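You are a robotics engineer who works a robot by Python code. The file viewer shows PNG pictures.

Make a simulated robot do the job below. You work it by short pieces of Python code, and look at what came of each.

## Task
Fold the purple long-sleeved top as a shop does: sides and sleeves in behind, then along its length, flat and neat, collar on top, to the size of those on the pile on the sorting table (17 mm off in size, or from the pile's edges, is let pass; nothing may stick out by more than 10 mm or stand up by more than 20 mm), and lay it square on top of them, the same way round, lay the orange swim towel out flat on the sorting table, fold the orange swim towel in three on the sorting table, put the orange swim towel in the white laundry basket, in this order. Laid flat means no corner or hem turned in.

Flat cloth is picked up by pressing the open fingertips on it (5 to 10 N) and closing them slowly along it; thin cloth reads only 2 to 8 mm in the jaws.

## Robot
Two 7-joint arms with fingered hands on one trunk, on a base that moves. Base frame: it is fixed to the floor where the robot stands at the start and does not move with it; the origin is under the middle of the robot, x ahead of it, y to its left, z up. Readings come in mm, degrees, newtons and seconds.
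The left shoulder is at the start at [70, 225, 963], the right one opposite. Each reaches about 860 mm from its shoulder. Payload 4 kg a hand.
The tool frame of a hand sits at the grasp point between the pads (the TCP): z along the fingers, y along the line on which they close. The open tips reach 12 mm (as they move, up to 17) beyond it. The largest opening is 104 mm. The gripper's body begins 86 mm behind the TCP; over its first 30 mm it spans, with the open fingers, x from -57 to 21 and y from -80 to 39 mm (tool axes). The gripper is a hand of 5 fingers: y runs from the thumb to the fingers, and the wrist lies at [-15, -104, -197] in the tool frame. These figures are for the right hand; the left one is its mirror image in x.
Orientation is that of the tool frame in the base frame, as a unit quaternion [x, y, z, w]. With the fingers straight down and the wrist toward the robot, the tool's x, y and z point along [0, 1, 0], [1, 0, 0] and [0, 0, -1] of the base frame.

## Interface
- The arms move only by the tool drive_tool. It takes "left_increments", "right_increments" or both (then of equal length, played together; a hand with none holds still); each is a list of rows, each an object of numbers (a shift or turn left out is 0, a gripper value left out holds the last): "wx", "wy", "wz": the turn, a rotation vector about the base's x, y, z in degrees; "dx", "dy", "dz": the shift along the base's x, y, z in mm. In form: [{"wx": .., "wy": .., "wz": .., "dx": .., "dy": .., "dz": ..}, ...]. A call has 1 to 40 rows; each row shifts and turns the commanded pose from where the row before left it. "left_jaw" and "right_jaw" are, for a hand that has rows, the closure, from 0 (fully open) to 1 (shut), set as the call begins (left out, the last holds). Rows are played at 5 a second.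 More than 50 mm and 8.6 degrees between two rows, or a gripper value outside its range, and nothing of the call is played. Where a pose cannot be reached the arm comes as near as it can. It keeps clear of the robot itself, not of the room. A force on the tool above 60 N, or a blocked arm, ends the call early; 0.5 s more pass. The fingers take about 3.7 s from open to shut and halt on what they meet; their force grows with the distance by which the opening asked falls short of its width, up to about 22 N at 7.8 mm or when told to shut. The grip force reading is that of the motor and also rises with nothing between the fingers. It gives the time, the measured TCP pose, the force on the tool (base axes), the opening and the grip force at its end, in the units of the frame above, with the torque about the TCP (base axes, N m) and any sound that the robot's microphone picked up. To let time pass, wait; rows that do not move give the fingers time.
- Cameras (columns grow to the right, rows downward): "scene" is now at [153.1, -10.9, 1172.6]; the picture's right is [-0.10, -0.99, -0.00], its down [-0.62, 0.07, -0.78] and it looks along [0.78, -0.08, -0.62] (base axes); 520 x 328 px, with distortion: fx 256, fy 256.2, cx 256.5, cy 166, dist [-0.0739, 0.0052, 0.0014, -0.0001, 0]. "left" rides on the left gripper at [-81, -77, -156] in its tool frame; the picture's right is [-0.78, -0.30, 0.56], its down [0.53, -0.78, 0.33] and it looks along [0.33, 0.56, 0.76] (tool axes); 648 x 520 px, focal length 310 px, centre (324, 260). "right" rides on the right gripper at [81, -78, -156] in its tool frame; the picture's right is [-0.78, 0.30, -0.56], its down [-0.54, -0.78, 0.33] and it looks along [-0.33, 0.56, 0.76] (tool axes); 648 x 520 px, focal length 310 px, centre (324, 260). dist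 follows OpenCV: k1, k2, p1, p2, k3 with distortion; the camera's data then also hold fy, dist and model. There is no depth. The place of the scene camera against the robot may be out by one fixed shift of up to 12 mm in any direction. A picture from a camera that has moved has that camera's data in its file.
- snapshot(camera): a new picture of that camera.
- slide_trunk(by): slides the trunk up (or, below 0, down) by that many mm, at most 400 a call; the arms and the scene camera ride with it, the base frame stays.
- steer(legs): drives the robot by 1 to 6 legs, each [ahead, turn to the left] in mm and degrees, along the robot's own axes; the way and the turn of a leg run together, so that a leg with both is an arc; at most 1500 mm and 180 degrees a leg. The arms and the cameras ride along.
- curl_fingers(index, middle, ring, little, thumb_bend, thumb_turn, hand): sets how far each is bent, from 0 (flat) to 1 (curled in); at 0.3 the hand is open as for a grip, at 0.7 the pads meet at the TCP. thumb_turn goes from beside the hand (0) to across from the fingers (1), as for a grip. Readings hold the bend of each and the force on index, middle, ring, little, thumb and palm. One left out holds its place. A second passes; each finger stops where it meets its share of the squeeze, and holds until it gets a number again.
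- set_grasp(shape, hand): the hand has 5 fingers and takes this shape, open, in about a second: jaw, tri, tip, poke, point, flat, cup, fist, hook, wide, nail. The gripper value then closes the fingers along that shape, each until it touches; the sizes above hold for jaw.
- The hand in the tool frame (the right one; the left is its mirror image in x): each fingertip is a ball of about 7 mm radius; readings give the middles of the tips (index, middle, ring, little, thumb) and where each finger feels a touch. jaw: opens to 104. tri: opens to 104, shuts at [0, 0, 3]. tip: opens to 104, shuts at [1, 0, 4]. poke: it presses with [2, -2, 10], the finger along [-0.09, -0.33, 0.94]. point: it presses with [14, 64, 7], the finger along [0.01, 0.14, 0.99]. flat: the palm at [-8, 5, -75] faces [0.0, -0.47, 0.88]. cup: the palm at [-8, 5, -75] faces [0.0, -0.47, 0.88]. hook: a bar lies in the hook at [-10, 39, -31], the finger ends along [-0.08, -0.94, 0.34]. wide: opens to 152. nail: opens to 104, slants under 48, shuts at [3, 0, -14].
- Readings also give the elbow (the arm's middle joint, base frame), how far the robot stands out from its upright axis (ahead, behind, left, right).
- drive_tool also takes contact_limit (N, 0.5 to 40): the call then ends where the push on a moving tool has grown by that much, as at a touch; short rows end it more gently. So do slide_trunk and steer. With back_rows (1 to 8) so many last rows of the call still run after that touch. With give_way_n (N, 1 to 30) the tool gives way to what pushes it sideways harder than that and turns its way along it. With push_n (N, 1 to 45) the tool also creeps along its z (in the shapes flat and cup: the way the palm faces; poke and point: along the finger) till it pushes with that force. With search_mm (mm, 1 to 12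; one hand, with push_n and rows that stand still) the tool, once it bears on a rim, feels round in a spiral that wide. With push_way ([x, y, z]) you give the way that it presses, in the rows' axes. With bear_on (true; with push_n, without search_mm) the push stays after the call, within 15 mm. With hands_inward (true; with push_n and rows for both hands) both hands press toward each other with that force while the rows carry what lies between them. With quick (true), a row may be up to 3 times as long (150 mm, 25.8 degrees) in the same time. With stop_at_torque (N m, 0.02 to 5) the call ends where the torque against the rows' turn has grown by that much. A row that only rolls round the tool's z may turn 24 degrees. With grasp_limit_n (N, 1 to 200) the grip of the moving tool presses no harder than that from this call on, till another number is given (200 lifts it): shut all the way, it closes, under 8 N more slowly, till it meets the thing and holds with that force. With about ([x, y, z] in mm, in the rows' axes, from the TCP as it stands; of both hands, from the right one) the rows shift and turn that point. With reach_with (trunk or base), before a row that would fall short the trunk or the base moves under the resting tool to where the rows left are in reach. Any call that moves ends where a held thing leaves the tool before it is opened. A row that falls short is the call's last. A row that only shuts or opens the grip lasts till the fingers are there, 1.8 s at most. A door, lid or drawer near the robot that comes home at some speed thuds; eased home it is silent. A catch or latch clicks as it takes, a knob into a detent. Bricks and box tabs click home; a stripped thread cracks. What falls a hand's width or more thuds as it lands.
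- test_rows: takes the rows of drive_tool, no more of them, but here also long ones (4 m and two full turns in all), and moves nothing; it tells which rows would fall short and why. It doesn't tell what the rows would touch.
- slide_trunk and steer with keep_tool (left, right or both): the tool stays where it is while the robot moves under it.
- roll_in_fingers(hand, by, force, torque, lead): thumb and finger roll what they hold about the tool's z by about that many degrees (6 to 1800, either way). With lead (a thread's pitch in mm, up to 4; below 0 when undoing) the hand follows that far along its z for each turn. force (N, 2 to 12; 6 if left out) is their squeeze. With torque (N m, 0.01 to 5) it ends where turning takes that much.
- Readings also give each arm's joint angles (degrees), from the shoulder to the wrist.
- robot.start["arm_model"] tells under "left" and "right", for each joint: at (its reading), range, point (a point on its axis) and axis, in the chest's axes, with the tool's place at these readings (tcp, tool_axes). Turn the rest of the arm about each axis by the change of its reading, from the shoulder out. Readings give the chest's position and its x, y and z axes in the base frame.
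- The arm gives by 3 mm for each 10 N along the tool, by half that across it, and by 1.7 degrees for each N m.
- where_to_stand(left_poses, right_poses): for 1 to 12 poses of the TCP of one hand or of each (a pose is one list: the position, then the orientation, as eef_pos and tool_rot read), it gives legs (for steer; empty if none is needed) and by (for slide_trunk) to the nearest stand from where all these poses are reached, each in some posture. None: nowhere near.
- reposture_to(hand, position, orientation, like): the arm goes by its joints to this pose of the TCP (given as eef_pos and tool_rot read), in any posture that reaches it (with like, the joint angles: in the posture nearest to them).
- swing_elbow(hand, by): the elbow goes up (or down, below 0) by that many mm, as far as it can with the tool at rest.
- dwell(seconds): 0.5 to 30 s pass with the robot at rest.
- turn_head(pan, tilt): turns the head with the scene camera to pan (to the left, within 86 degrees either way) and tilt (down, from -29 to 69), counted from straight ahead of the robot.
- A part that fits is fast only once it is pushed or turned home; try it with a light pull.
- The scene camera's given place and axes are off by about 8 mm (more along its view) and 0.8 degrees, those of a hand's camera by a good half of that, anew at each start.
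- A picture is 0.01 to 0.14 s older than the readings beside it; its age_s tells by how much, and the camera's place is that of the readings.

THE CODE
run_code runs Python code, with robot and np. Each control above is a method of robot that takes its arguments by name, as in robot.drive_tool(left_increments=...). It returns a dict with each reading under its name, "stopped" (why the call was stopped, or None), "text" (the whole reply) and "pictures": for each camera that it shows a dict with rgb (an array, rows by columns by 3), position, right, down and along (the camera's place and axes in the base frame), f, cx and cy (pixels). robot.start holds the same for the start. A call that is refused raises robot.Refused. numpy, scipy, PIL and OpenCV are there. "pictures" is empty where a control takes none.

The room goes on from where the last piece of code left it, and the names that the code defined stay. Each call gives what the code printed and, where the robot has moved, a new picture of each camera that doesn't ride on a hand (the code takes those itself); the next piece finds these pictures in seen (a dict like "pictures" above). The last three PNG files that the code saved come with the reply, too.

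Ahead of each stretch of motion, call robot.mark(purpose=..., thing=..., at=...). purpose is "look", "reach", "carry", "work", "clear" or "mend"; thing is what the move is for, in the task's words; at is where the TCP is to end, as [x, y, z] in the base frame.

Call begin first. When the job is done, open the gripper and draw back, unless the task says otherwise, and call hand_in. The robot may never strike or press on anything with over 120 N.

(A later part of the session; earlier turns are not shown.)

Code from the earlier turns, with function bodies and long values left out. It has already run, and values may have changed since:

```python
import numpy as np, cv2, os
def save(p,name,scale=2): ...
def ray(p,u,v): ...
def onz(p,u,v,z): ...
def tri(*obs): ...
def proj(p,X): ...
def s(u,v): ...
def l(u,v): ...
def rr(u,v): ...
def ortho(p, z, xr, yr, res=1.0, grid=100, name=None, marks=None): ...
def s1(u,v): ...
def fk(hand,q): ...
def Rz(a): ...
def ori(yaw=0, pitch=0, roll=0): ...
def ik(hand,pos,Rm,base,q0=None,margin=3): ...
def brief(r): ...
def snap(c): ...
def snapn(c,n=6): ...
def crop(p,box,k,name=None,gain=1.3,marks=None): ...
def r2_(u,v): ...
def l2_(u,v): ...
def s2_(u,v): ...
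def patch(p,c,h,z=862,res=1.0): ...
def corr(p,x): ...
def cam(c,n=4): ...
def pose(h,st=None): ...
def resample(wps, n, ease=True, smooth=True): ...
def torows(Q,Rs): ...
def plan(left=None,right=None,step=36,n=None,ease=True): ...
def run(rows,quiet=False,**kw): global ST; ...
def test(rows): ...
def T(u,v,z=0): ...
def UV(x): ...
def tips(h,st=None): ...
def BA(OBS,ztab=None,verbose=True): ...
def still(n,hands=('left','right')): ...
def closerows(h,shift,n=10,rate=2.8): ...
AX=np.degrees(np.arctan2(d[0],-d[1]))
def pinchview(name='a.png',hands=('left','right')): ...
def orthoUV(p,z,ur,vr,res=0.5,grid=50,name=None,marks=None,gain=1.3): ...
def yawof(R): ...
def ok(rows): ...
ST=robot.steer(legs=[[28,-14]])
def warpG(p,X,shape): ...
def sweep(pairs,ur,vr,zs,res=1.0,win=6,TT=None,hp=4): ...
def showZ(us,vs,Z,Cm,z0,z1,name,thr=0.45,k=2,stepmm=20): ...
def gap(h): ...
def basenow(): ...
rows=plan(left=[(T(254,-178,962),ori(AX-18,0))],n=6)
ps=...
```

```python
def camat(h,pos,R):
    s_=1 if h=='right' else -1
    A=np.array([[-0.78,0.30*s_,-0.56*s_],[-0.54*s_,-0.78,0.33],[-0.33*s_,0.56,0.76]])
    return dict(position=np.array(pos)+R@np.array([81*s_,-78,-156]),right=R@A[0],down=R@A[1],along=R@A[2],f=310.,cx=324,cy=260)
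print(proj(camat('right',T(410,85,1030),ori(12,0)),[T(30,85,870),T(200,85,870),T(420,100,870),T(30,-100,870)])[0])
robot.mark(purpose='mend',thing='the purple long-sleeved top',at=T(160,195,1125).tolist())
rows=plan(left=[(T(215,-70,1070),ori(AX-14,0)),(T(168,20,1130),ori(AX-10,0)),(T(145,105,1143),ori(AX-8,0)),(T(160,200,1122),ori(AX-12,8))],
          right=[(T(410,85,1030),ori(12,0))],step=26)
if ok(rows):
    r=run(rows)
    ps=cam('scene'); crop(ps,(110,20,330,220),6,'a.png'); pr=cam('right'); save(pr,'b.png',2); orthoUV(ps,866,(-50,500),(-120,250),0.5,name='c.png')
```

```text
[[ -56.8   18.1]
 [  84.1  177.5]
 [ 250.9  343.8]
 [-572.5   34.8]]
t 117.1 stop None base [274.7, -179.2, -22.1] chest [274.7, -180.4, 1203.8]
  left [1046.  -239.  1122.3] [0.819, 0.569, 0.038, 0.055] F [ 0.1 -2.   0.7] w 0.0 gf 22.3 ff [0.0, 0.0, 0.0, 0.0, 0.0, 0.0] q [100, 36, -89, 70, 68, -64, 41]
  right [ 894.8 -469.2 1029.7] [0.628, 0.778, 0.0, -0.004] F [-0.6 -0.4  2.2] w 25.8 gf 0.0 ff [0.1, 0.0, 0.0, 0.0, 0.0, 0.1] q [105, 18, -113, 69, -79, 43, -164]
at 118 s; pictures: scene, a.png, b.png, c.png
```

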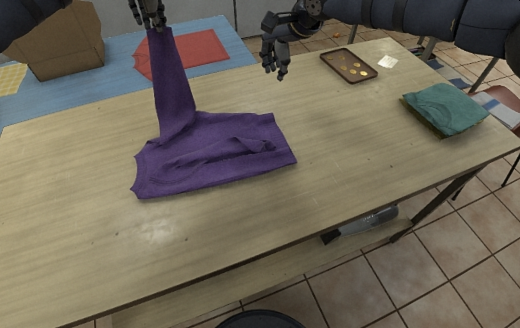

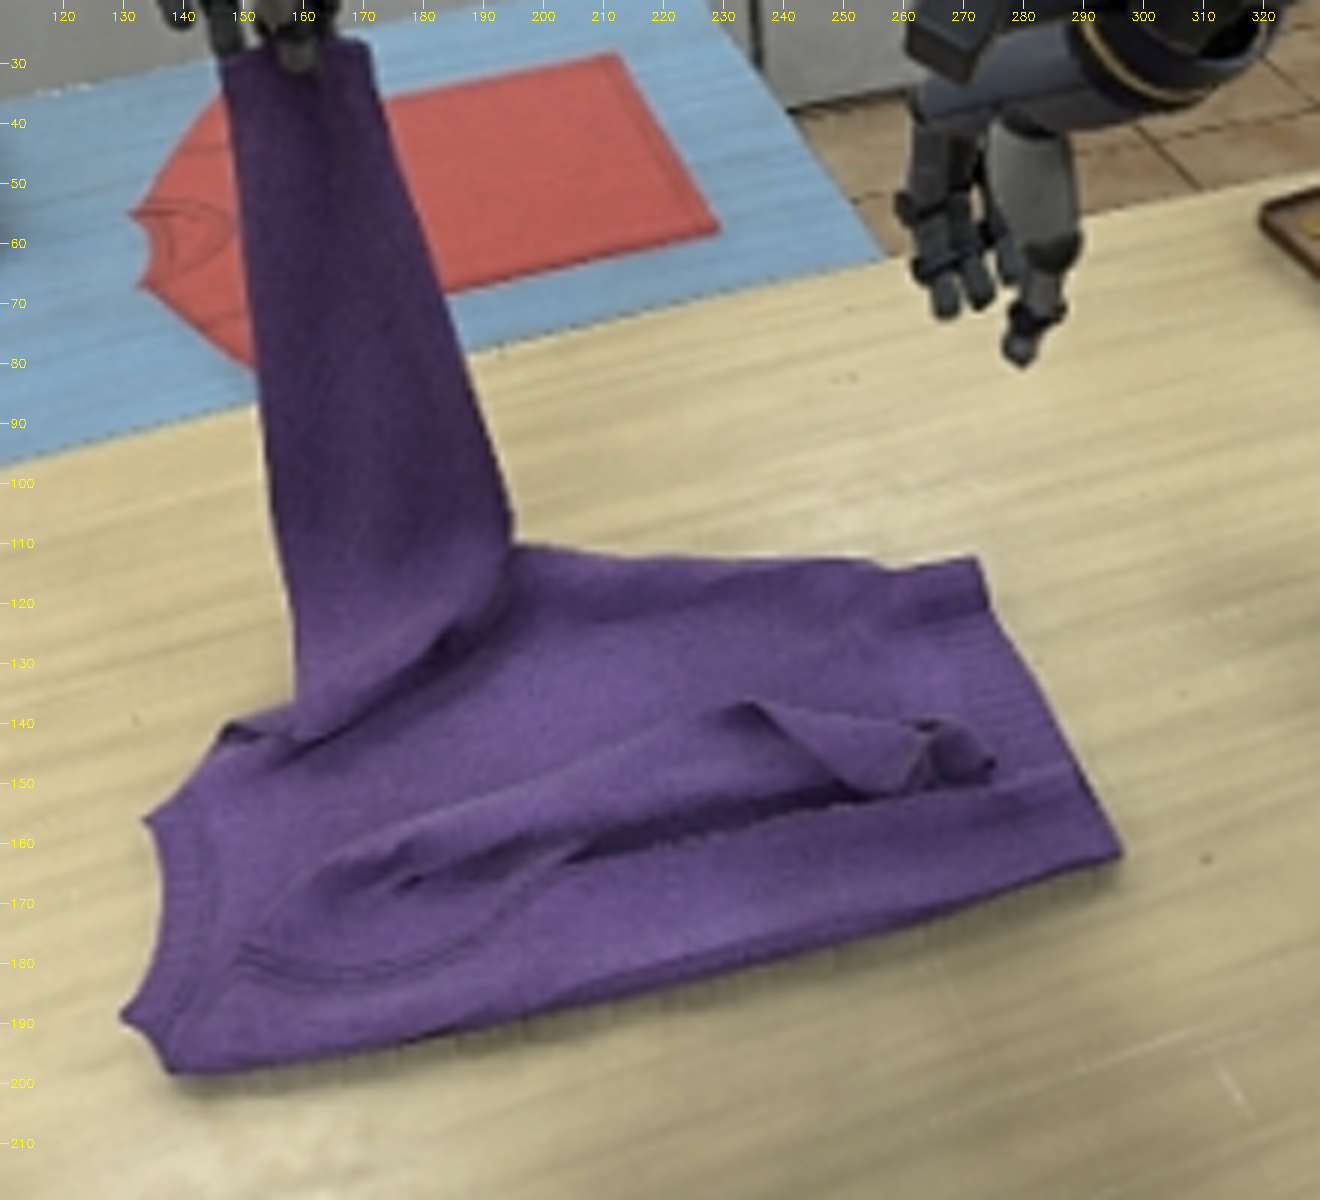

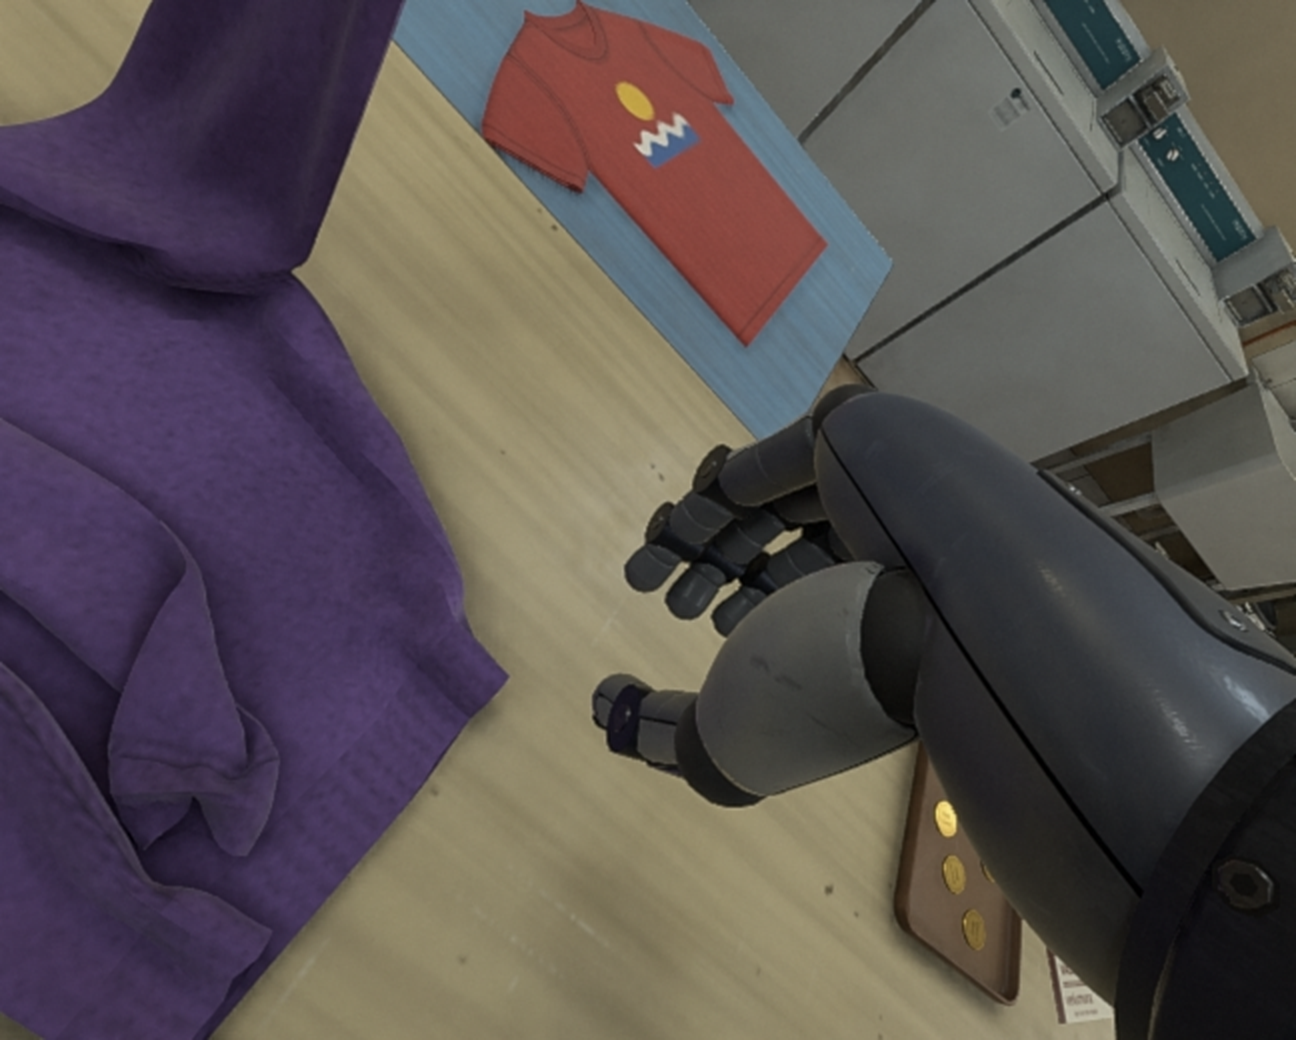

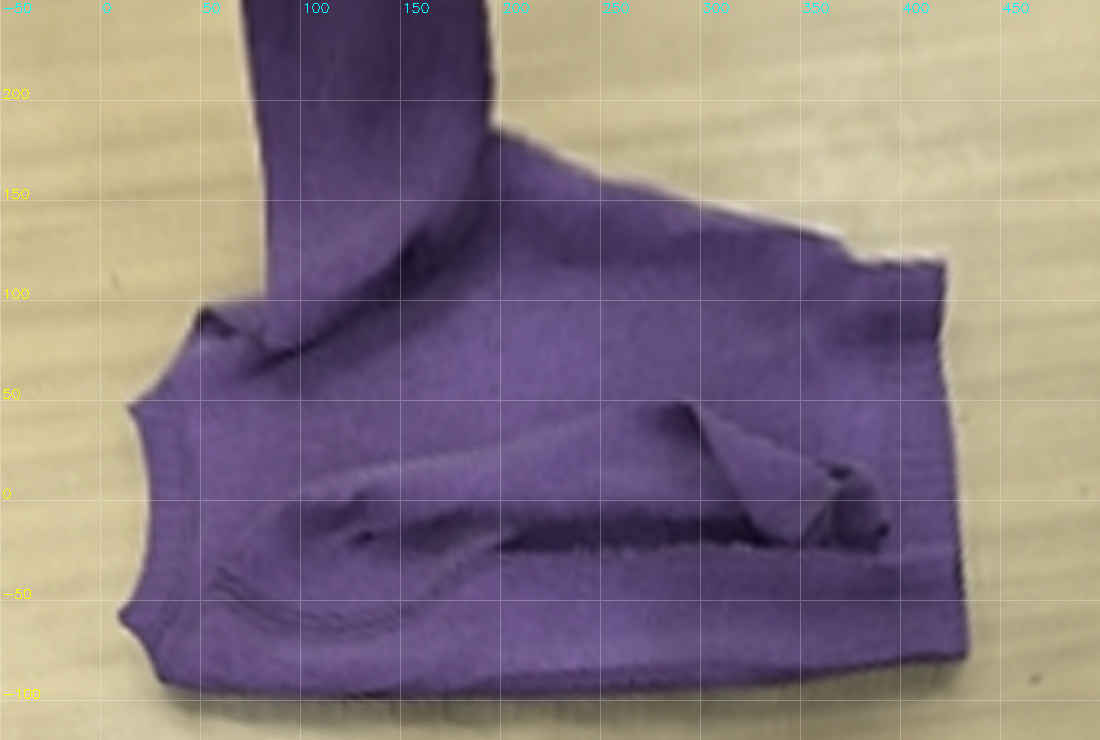

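```python
robot.mark(purpose='work',thing='the purple long-sleeved top',at=T(215,-138,1012).tolist())
rows=plan(left=[(T(145,105,1143),ori(AX-8,0)),(T(165,15,1128),ori(AX-10,0)),(T(192,-62,1083),ori(AX-14,0)),(T(215,-138,1012),ori(AX-18,0))],step=22)
if ok(rows):
    r=run(rows)
    ps=cam('scene'); crop(ps,(110,60,330,260),6,'a.png'); pr=cam('right'); save(pr,'b.png',2); orthoUV(pr,874,(-50,500),(-120,250),0.5,name='c.png')
```

```text
t 122.0 stop None base [274.7, -179.2, -22.1] chest [274.5, -180.4, 1203.6]
  left [ 702.1 -242.8 1011.9] [0.85, 0.526, 0.002, 0.002] F [ 1.  -1.3  0.6] w 0.0 gf 21.4 ff [0.0, 0.0, 0.0, 0.0, 0.0, 0.0] q [98, 43, -96, 138, 55, -87, 94]
  right [ 894.5 -469.1 1029.7] [0.629, 0.778, 0.0, -0.004] F [ 0.5 -0.7  1.1] w 25.8 gf 0.0 ff [0.1, 0.0, 0.1, 0.0, 0.0, 0.0] q [105, 18, -113, 69, -80, 43, -163]
at 122 s; pictures: scene, a.png, b.png, c.png
```

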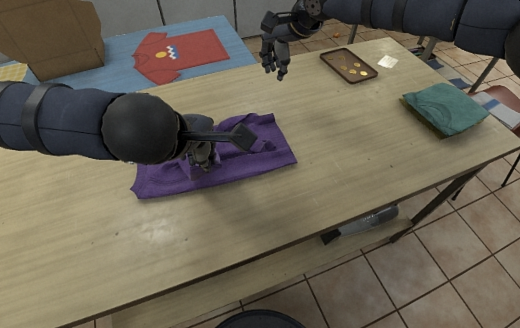

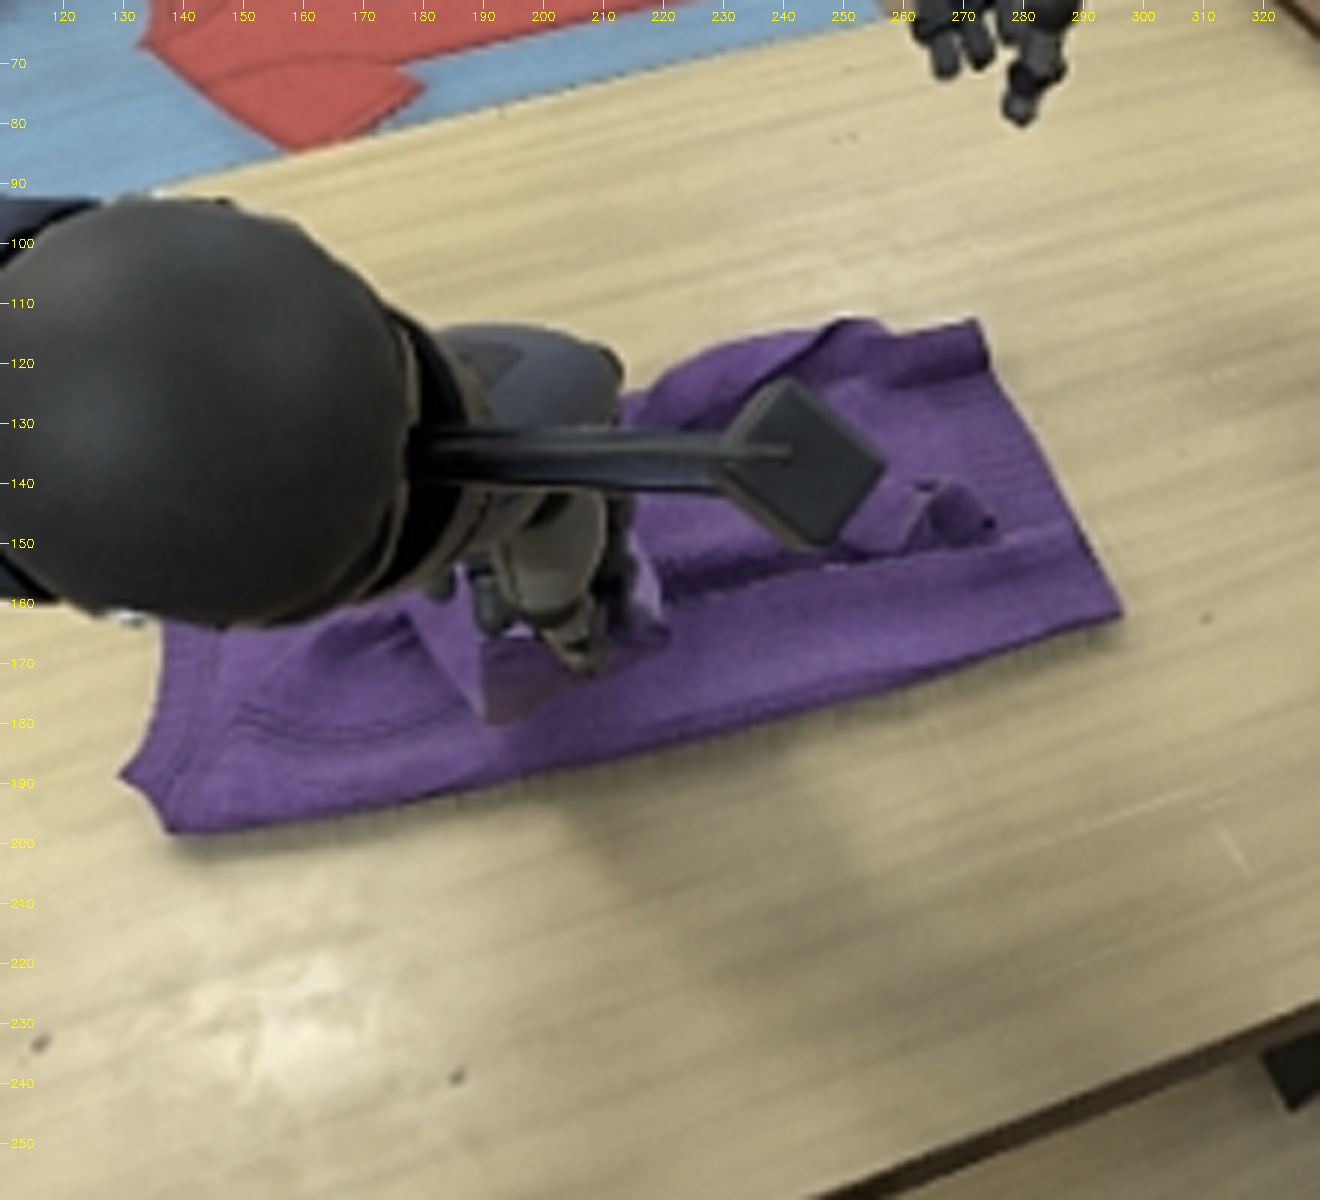

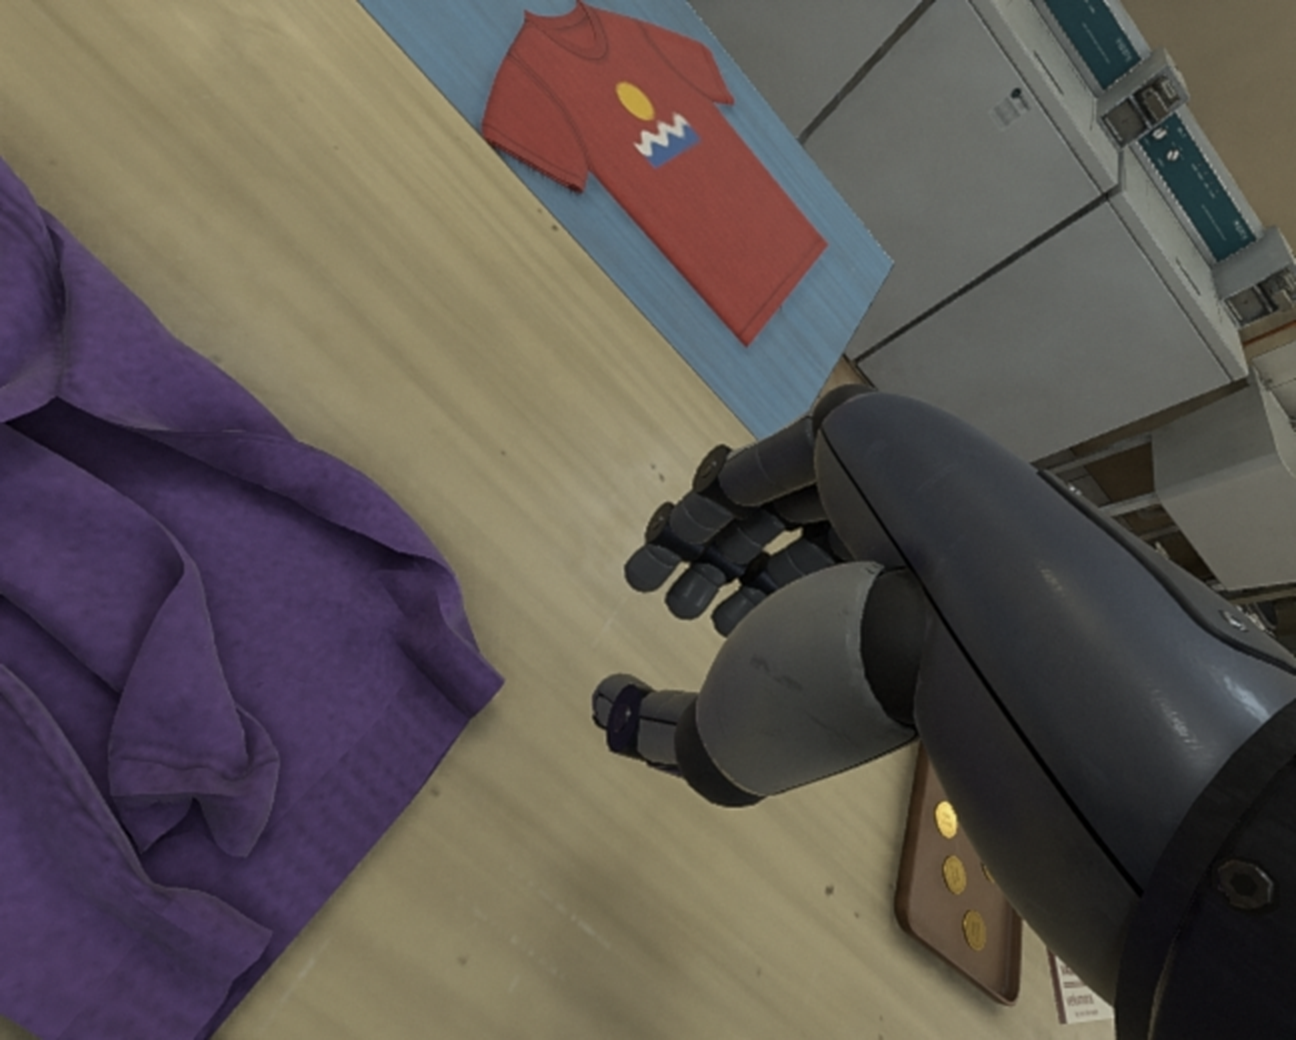

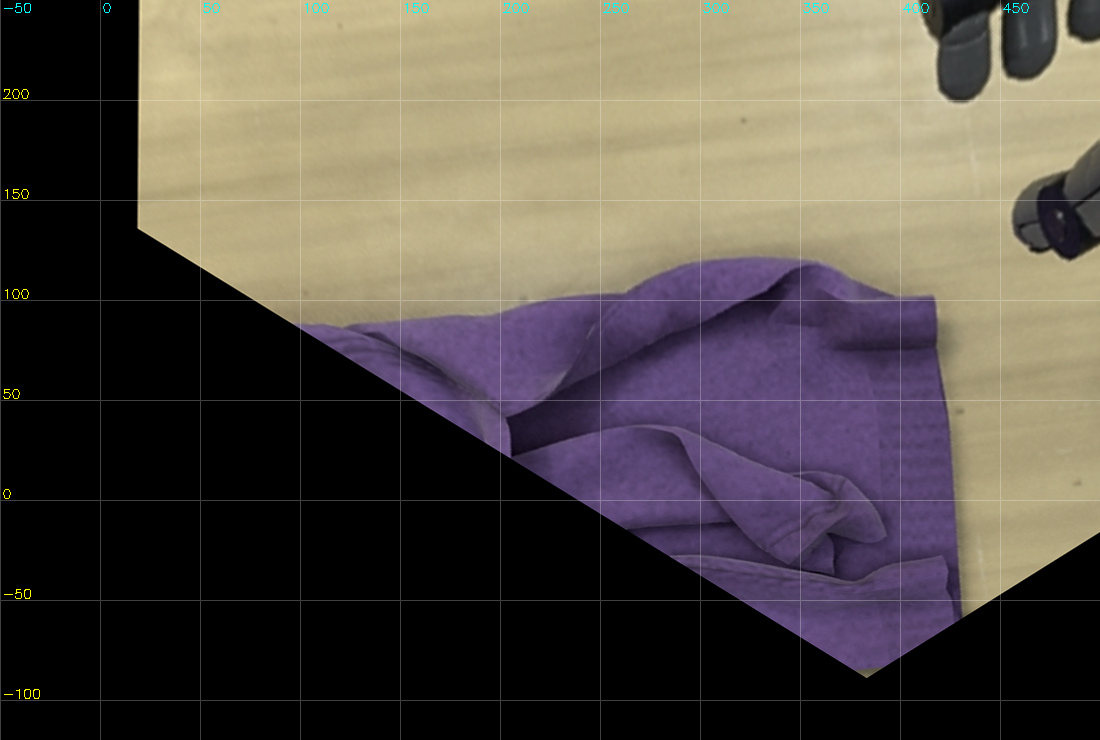

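```python
pr=cam('right',8); pl=cam('left',8); ps=cam('scene',8)
save(pl,'a.png',2)
us,vs,Z,Cm=sweep([(pr,pl)],(160,450),(-20,150),np.arange(855,925,1.0),win=4,hp=4)
showZ(us,vs,Z,Cm,861,911,'c.png',k=4,stepmm=12,thr=0.4)
crop(pr,(0,140,280,380),4,'b.png',gain=1.7);
```

```text
at 122 s; pictures: a.png, c.png, b.png
```

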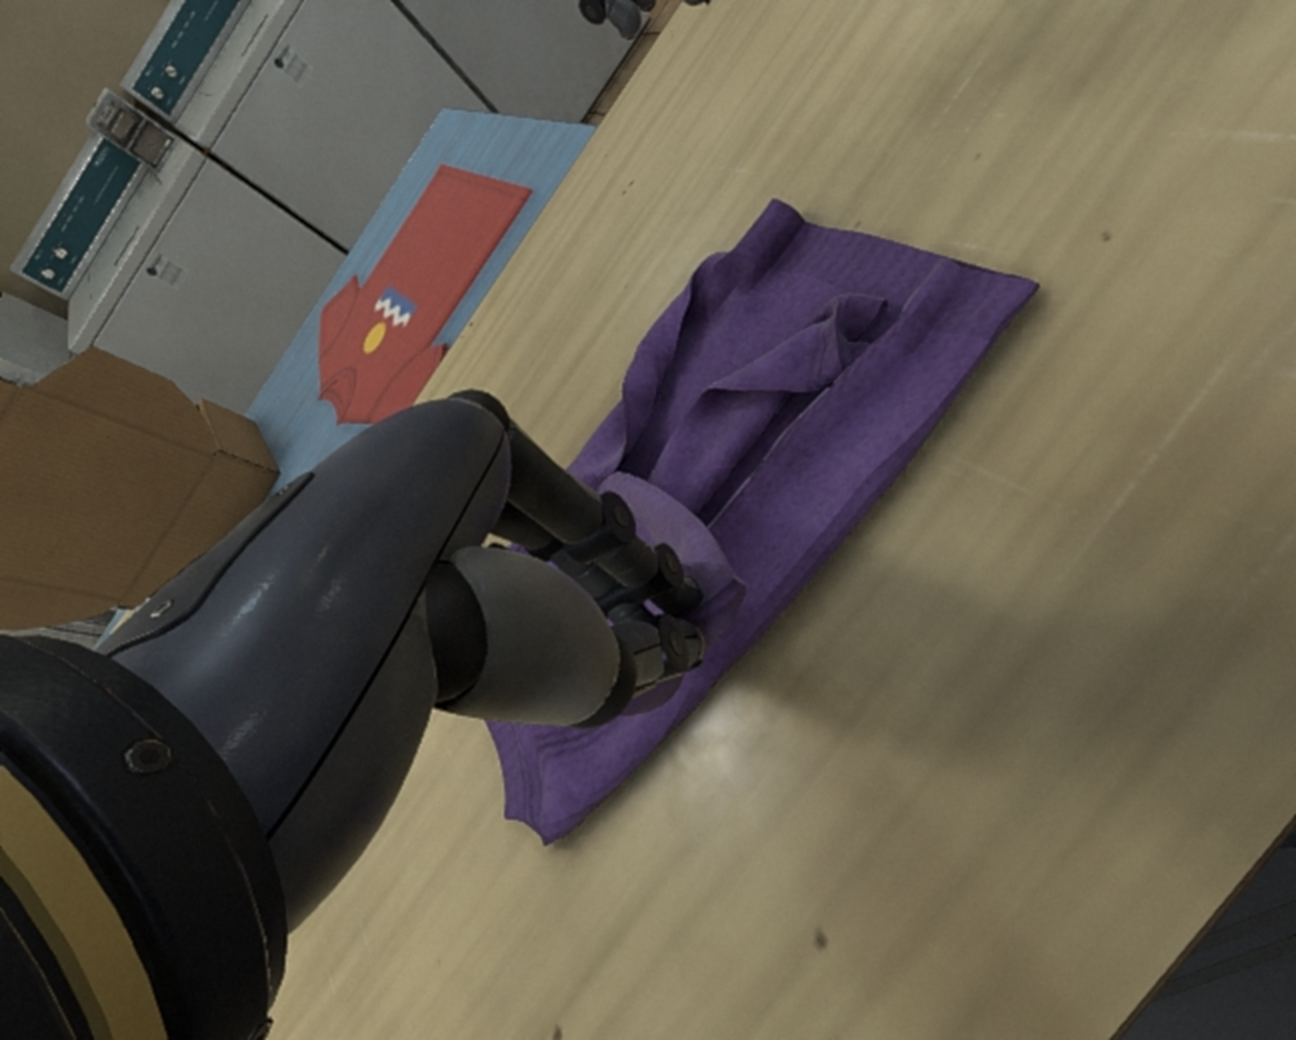

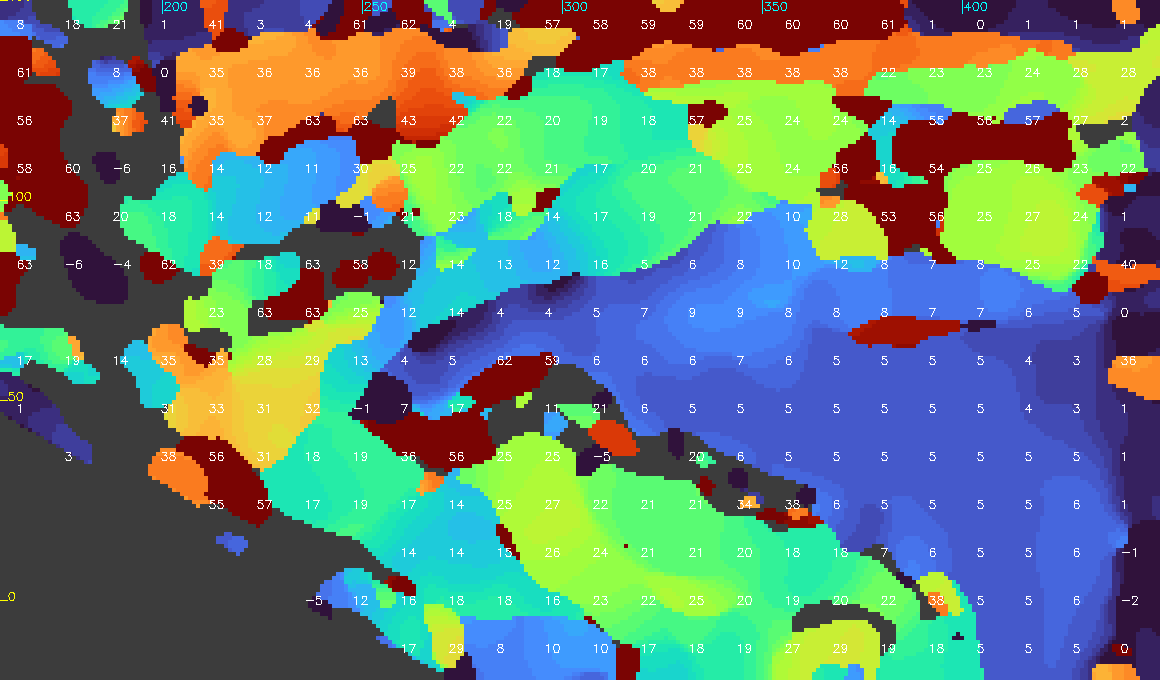

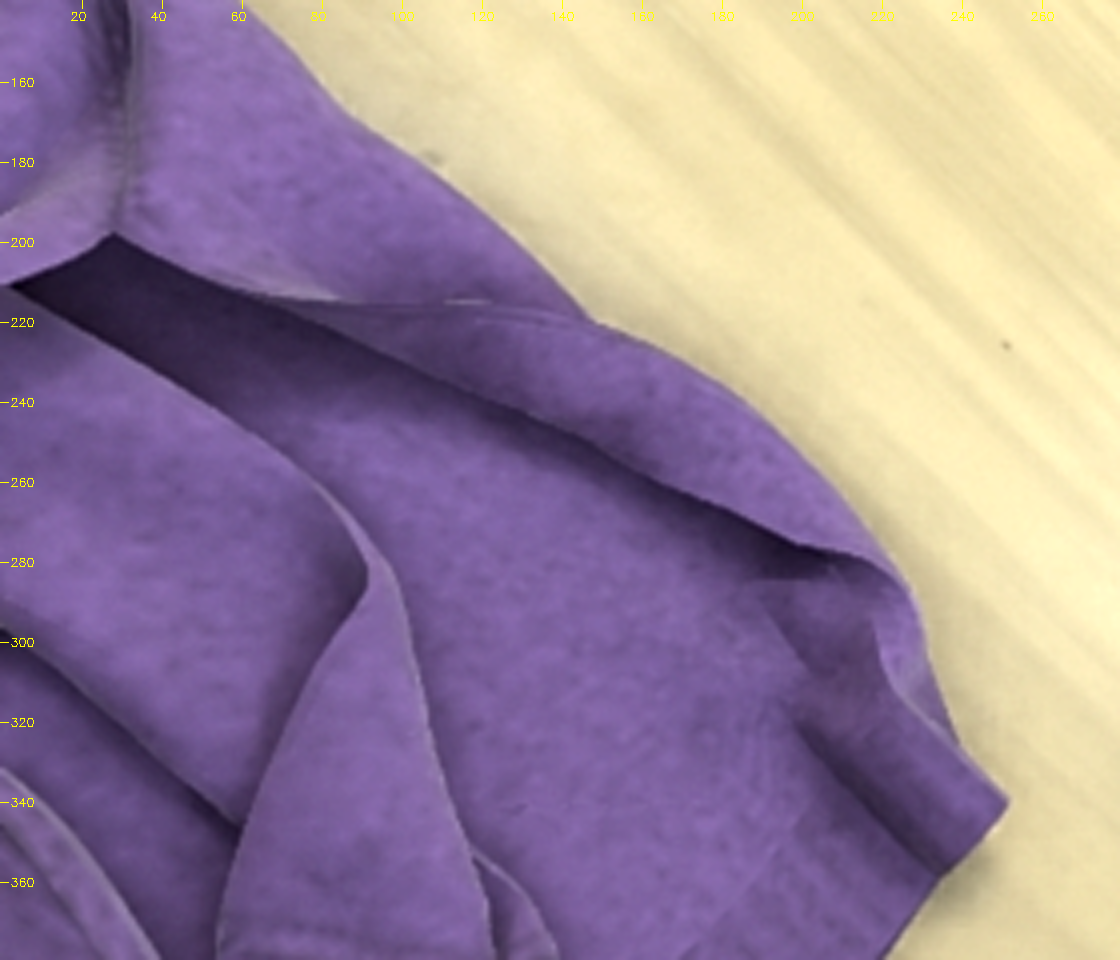

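```python
orthoUV(pr,885,(240,460),(30,160),0.25,grid=10,name='a.png')
robot.mark(purpose='reach',thing='the purple long-sleeved top',at=T(388,97,915).tolist())
rows=plan(right=[(T(392,97,960),ori(AX+2,-18)),(T(388,97,915),ori(AX-3,-25))],step=22)
if ok(rows):
    r=run(rows,right_jaw=0.6)
    pr2=cam('right',8); save(pr2,'b.png',2)
    us,vs,Z,Cm=sweep([(pr,pr2)],(260,450),(30,150),np.arange(855,915,1.0),win=3,hp=3)
    showZ(us,vs,Z,Cm,861,901,'c.png',k=6,stepmm=8,thr=0.4)
    print(UV(tips('right')).tolist(),tips('right')[:,2])
```

```text
right hand would fall short: row 9 (row 9: the arm is stretched; short by 6.0 mm and 1.0 degrees; no clear posture reaches the last pose from here; it does with the base 100.0 mm ahead and 0.0 to the left; it does with the tool turned by [-3.0, -15.0, 0.0] degrees about the base axes; with reach_with the robot looks for a place from which the rows are in reach)
right fingertips at the last pose, a
at 122 s; pictures: scene, a.png
```

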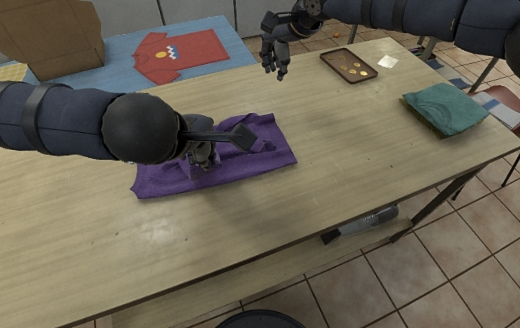

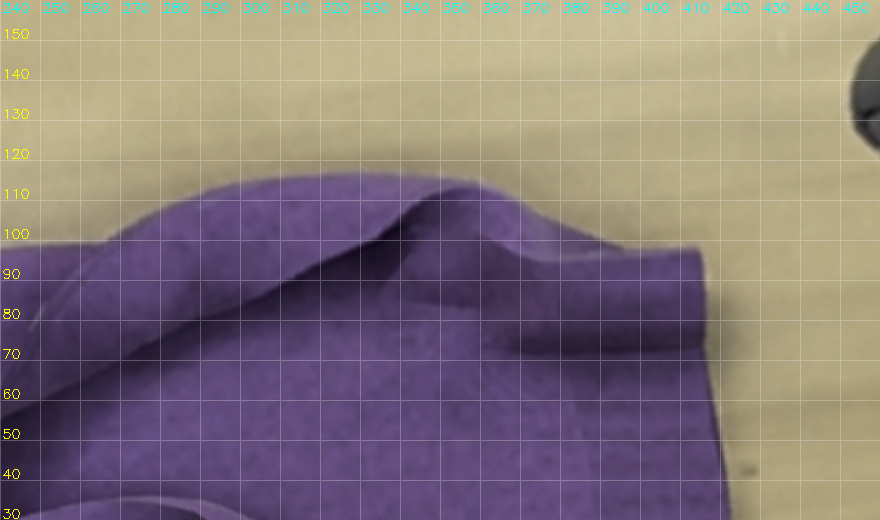

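```python
for pt in [-16,-12,-8]:
    rows=plan(right=[(T(335,108,912),ori(AX+3,pt))],step=22)
    rows2=plan(right=[(T(335,108,880),ori(AX+3,pt))],step=22)
    if ok(rows2):
        print(pt)
        robot.mark(purpose='reach',thing='the purple long-sleeved top',at=T(335,108,912).tolist())
        r=run(rows,right_jaw=0.62)
        pr2=cam('right',8); save(pr2,'b.png',2)
        us,vs,Z,Cm=sweep([(pr,pr2)],(220,430),(30,150),np.arange(855,915,1.0),win=3,hp=3)
        showZ(us,vs,Z,Cm,861,901,'c.png',k=6,stepmm=8,thr=0.4)
        print(UV(tips('right')).tolist(),tips('right')[:,2])
        break
```

```text
-16
t 124.0 stop None base [274.7, -179.2, -22.1] chest [274.5, -180.0, 1203.7]
  left [ 702.4 -242.4 1012.4] [0.85, 0.527, 0.001, 0.002] F [ 1.5 -1.2  2.2] w 0.0 gf 21.9 ff [0.0, 0.0, 0.0, 0.0, 0.1, 0.1] q [98, 43, -96, 138, 55, -87, 94]
  right [ 929.2 -396.9  912. ] [0.732, 0.668, -0.092, -0.101] F [ 0.5 -0.3  2.7] w 39.0 gf 0.2 ff [0.0, 0.0, 0.0, 0.1, 0.1, 0.0] q [88, -10, -110, 28, -82, 59, -157]
[[326.01057843297326, 132.4567099535836], [343.4789799688308, 133.51218303359735], [360.219437058973, 136.85567850676173], [374.94083151418135, 142.32649665765848], [335.79104843251423, 81.0681161009785]] [900.8 901.1 903.7 916.6 916.6]
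at 124 s; pictures: scene, b.png, c.png
```

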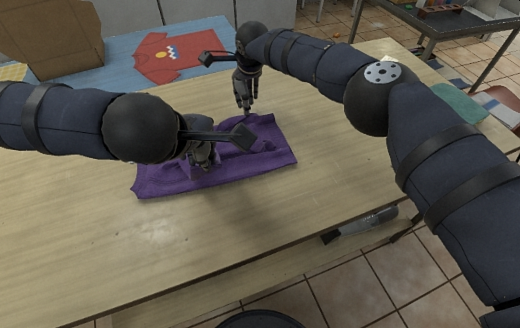

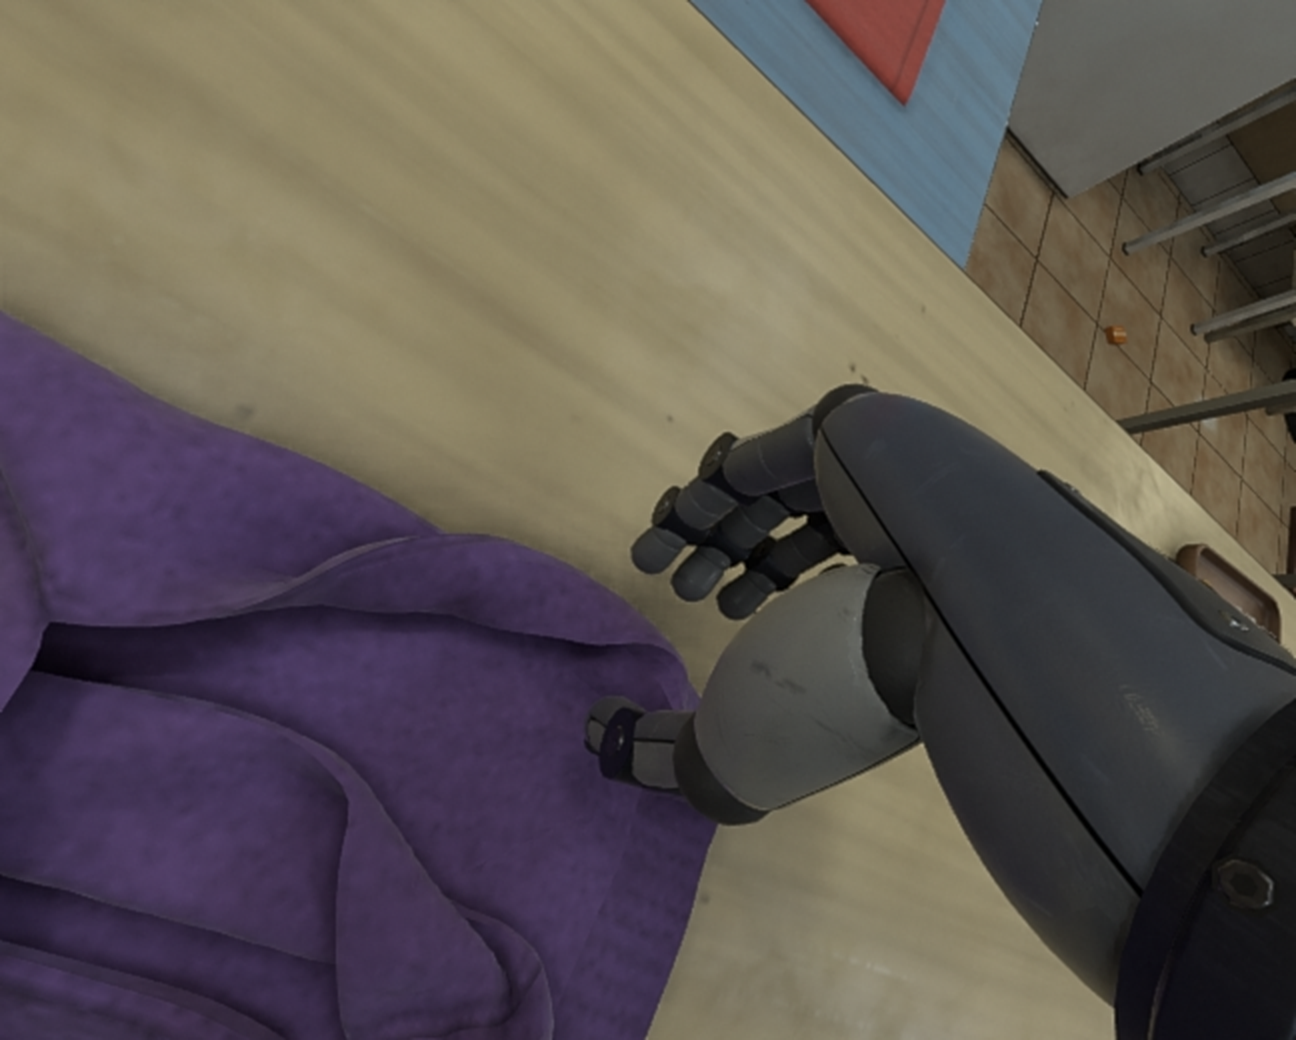

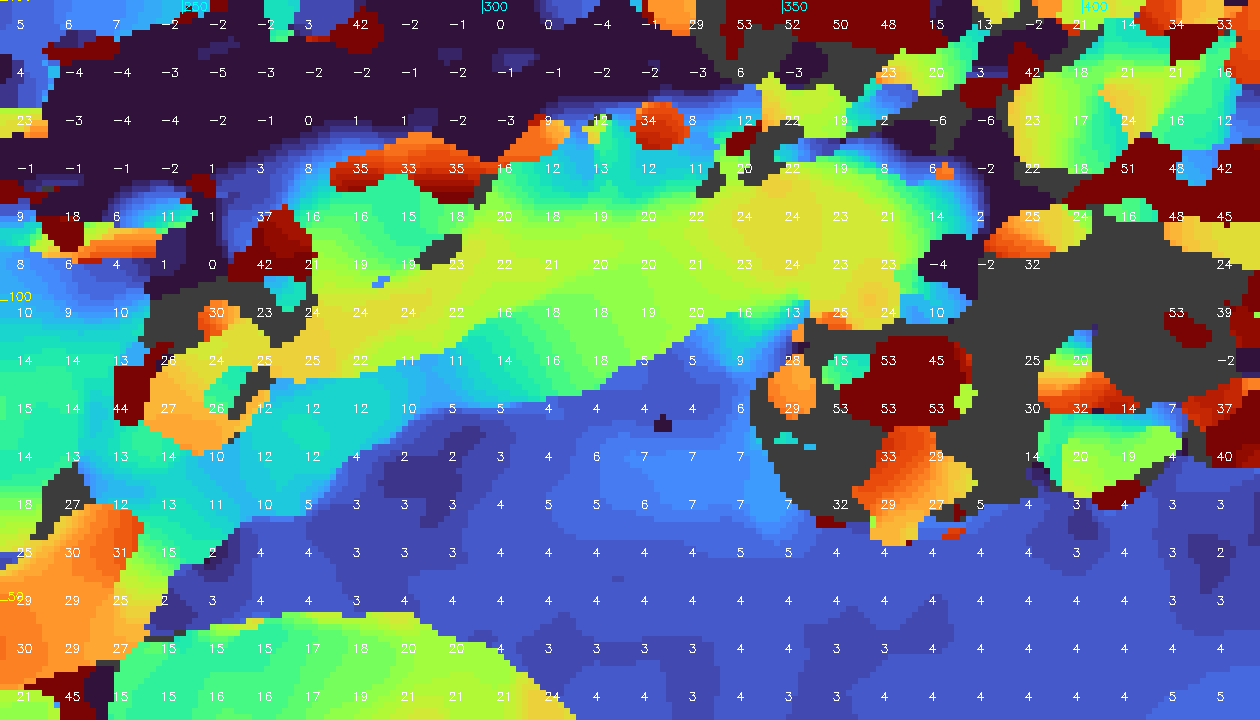

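```python
def tcp_for_finger(h,X,R,i=1):
    return np.array(X)-R@np.array(ST[h+'_fingertips'][i])
for pt in [-16,-13,-10]:
    Rr=ori(AX+4,pt)
    w=[(tcp_for_finger('right',T(272,126,885),Rr),Rr),(tcp_for_finger('right',T(266,121,871.5),Rr),Rr),(tcp_for_finger('right',T(268,112,870.5),Rr),Rr),(tcp_for_finger('right',T(320,112,870.5),Rr),Rr),(tcp_for_finger('right',T(385,102,871),ori(AX-4,-16)),ori(AX-4,-16))]
    rows=plan(right=w,step=11,ease=False)
    if ok(rows):
        print(pt,len(rows['right_increments']))
        robot.mark(purpose='reach',thing='the purple long-sleeved top',at=w[-1][0].tolist())
        r=run(rows)
        save(cam('right'),'b.png',2); crop(cam('left'),(260,70,560,300),4,'a.png',gain=1.5); crop(cam('scene'),(200,80,320,180),9,'c.png',gain=1.5)
        print(UV(tips('right')).tolist(),tips('right')[:,2])
        break
```

```text
right hand would fall short: row 7 (row 7: the arm would meet the robot's body; short by 8.0 mm and 0.0 degrees; another posture of the arm reaches the last pose; with reach_with the robot looks for a place from which the rows are in reach)
right fingertips at the last pose, as now bent (base frame): [[919.0, -431.0, 871.0], [916.0, -447.0, 871.0], [914.0, -464.0, 874.0], [915.0, -479.0, 887.0], [
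-13 20
t 128.3 stop None base [274.7, -179.2, -22.1] chest [274.4, -180.4, 1203.9]
  left [ 702.3 -242.8 1012.4] [0.85, 0.527, 0.001, 0.002] F [ 1.  -0.8  1.2] w 0.0 gf 22.4 ff [0.0, 0.0, 0.0, 0.1, 0.0, 0.1] q [98, 43, -96, 138, 55, -86, 94]
  right [ 893.6 -431.   882.2] [0.771, 0.622, -0.086, -0.108] F [1.9 0.2 1.6] w 39.2 gf 0.0 ff [0.0, 0.1, 0.0, 0.0, 0.0, 0.1] q [82, 4, -96, 49, -106, 63, -140]
[[367.90485845791494, 102.9847092469529], [385.3723729946394, 101.90799909537067], [402.399664036571, 103.1975609822706], [417.69880967907113, 106.87314251241888], [371.38776284516416, 50.833058696681384]] [871.  871.2 873.8 886.6 886.9]
at 129 s; pictures: scene, b.png, a.png, c.png
```

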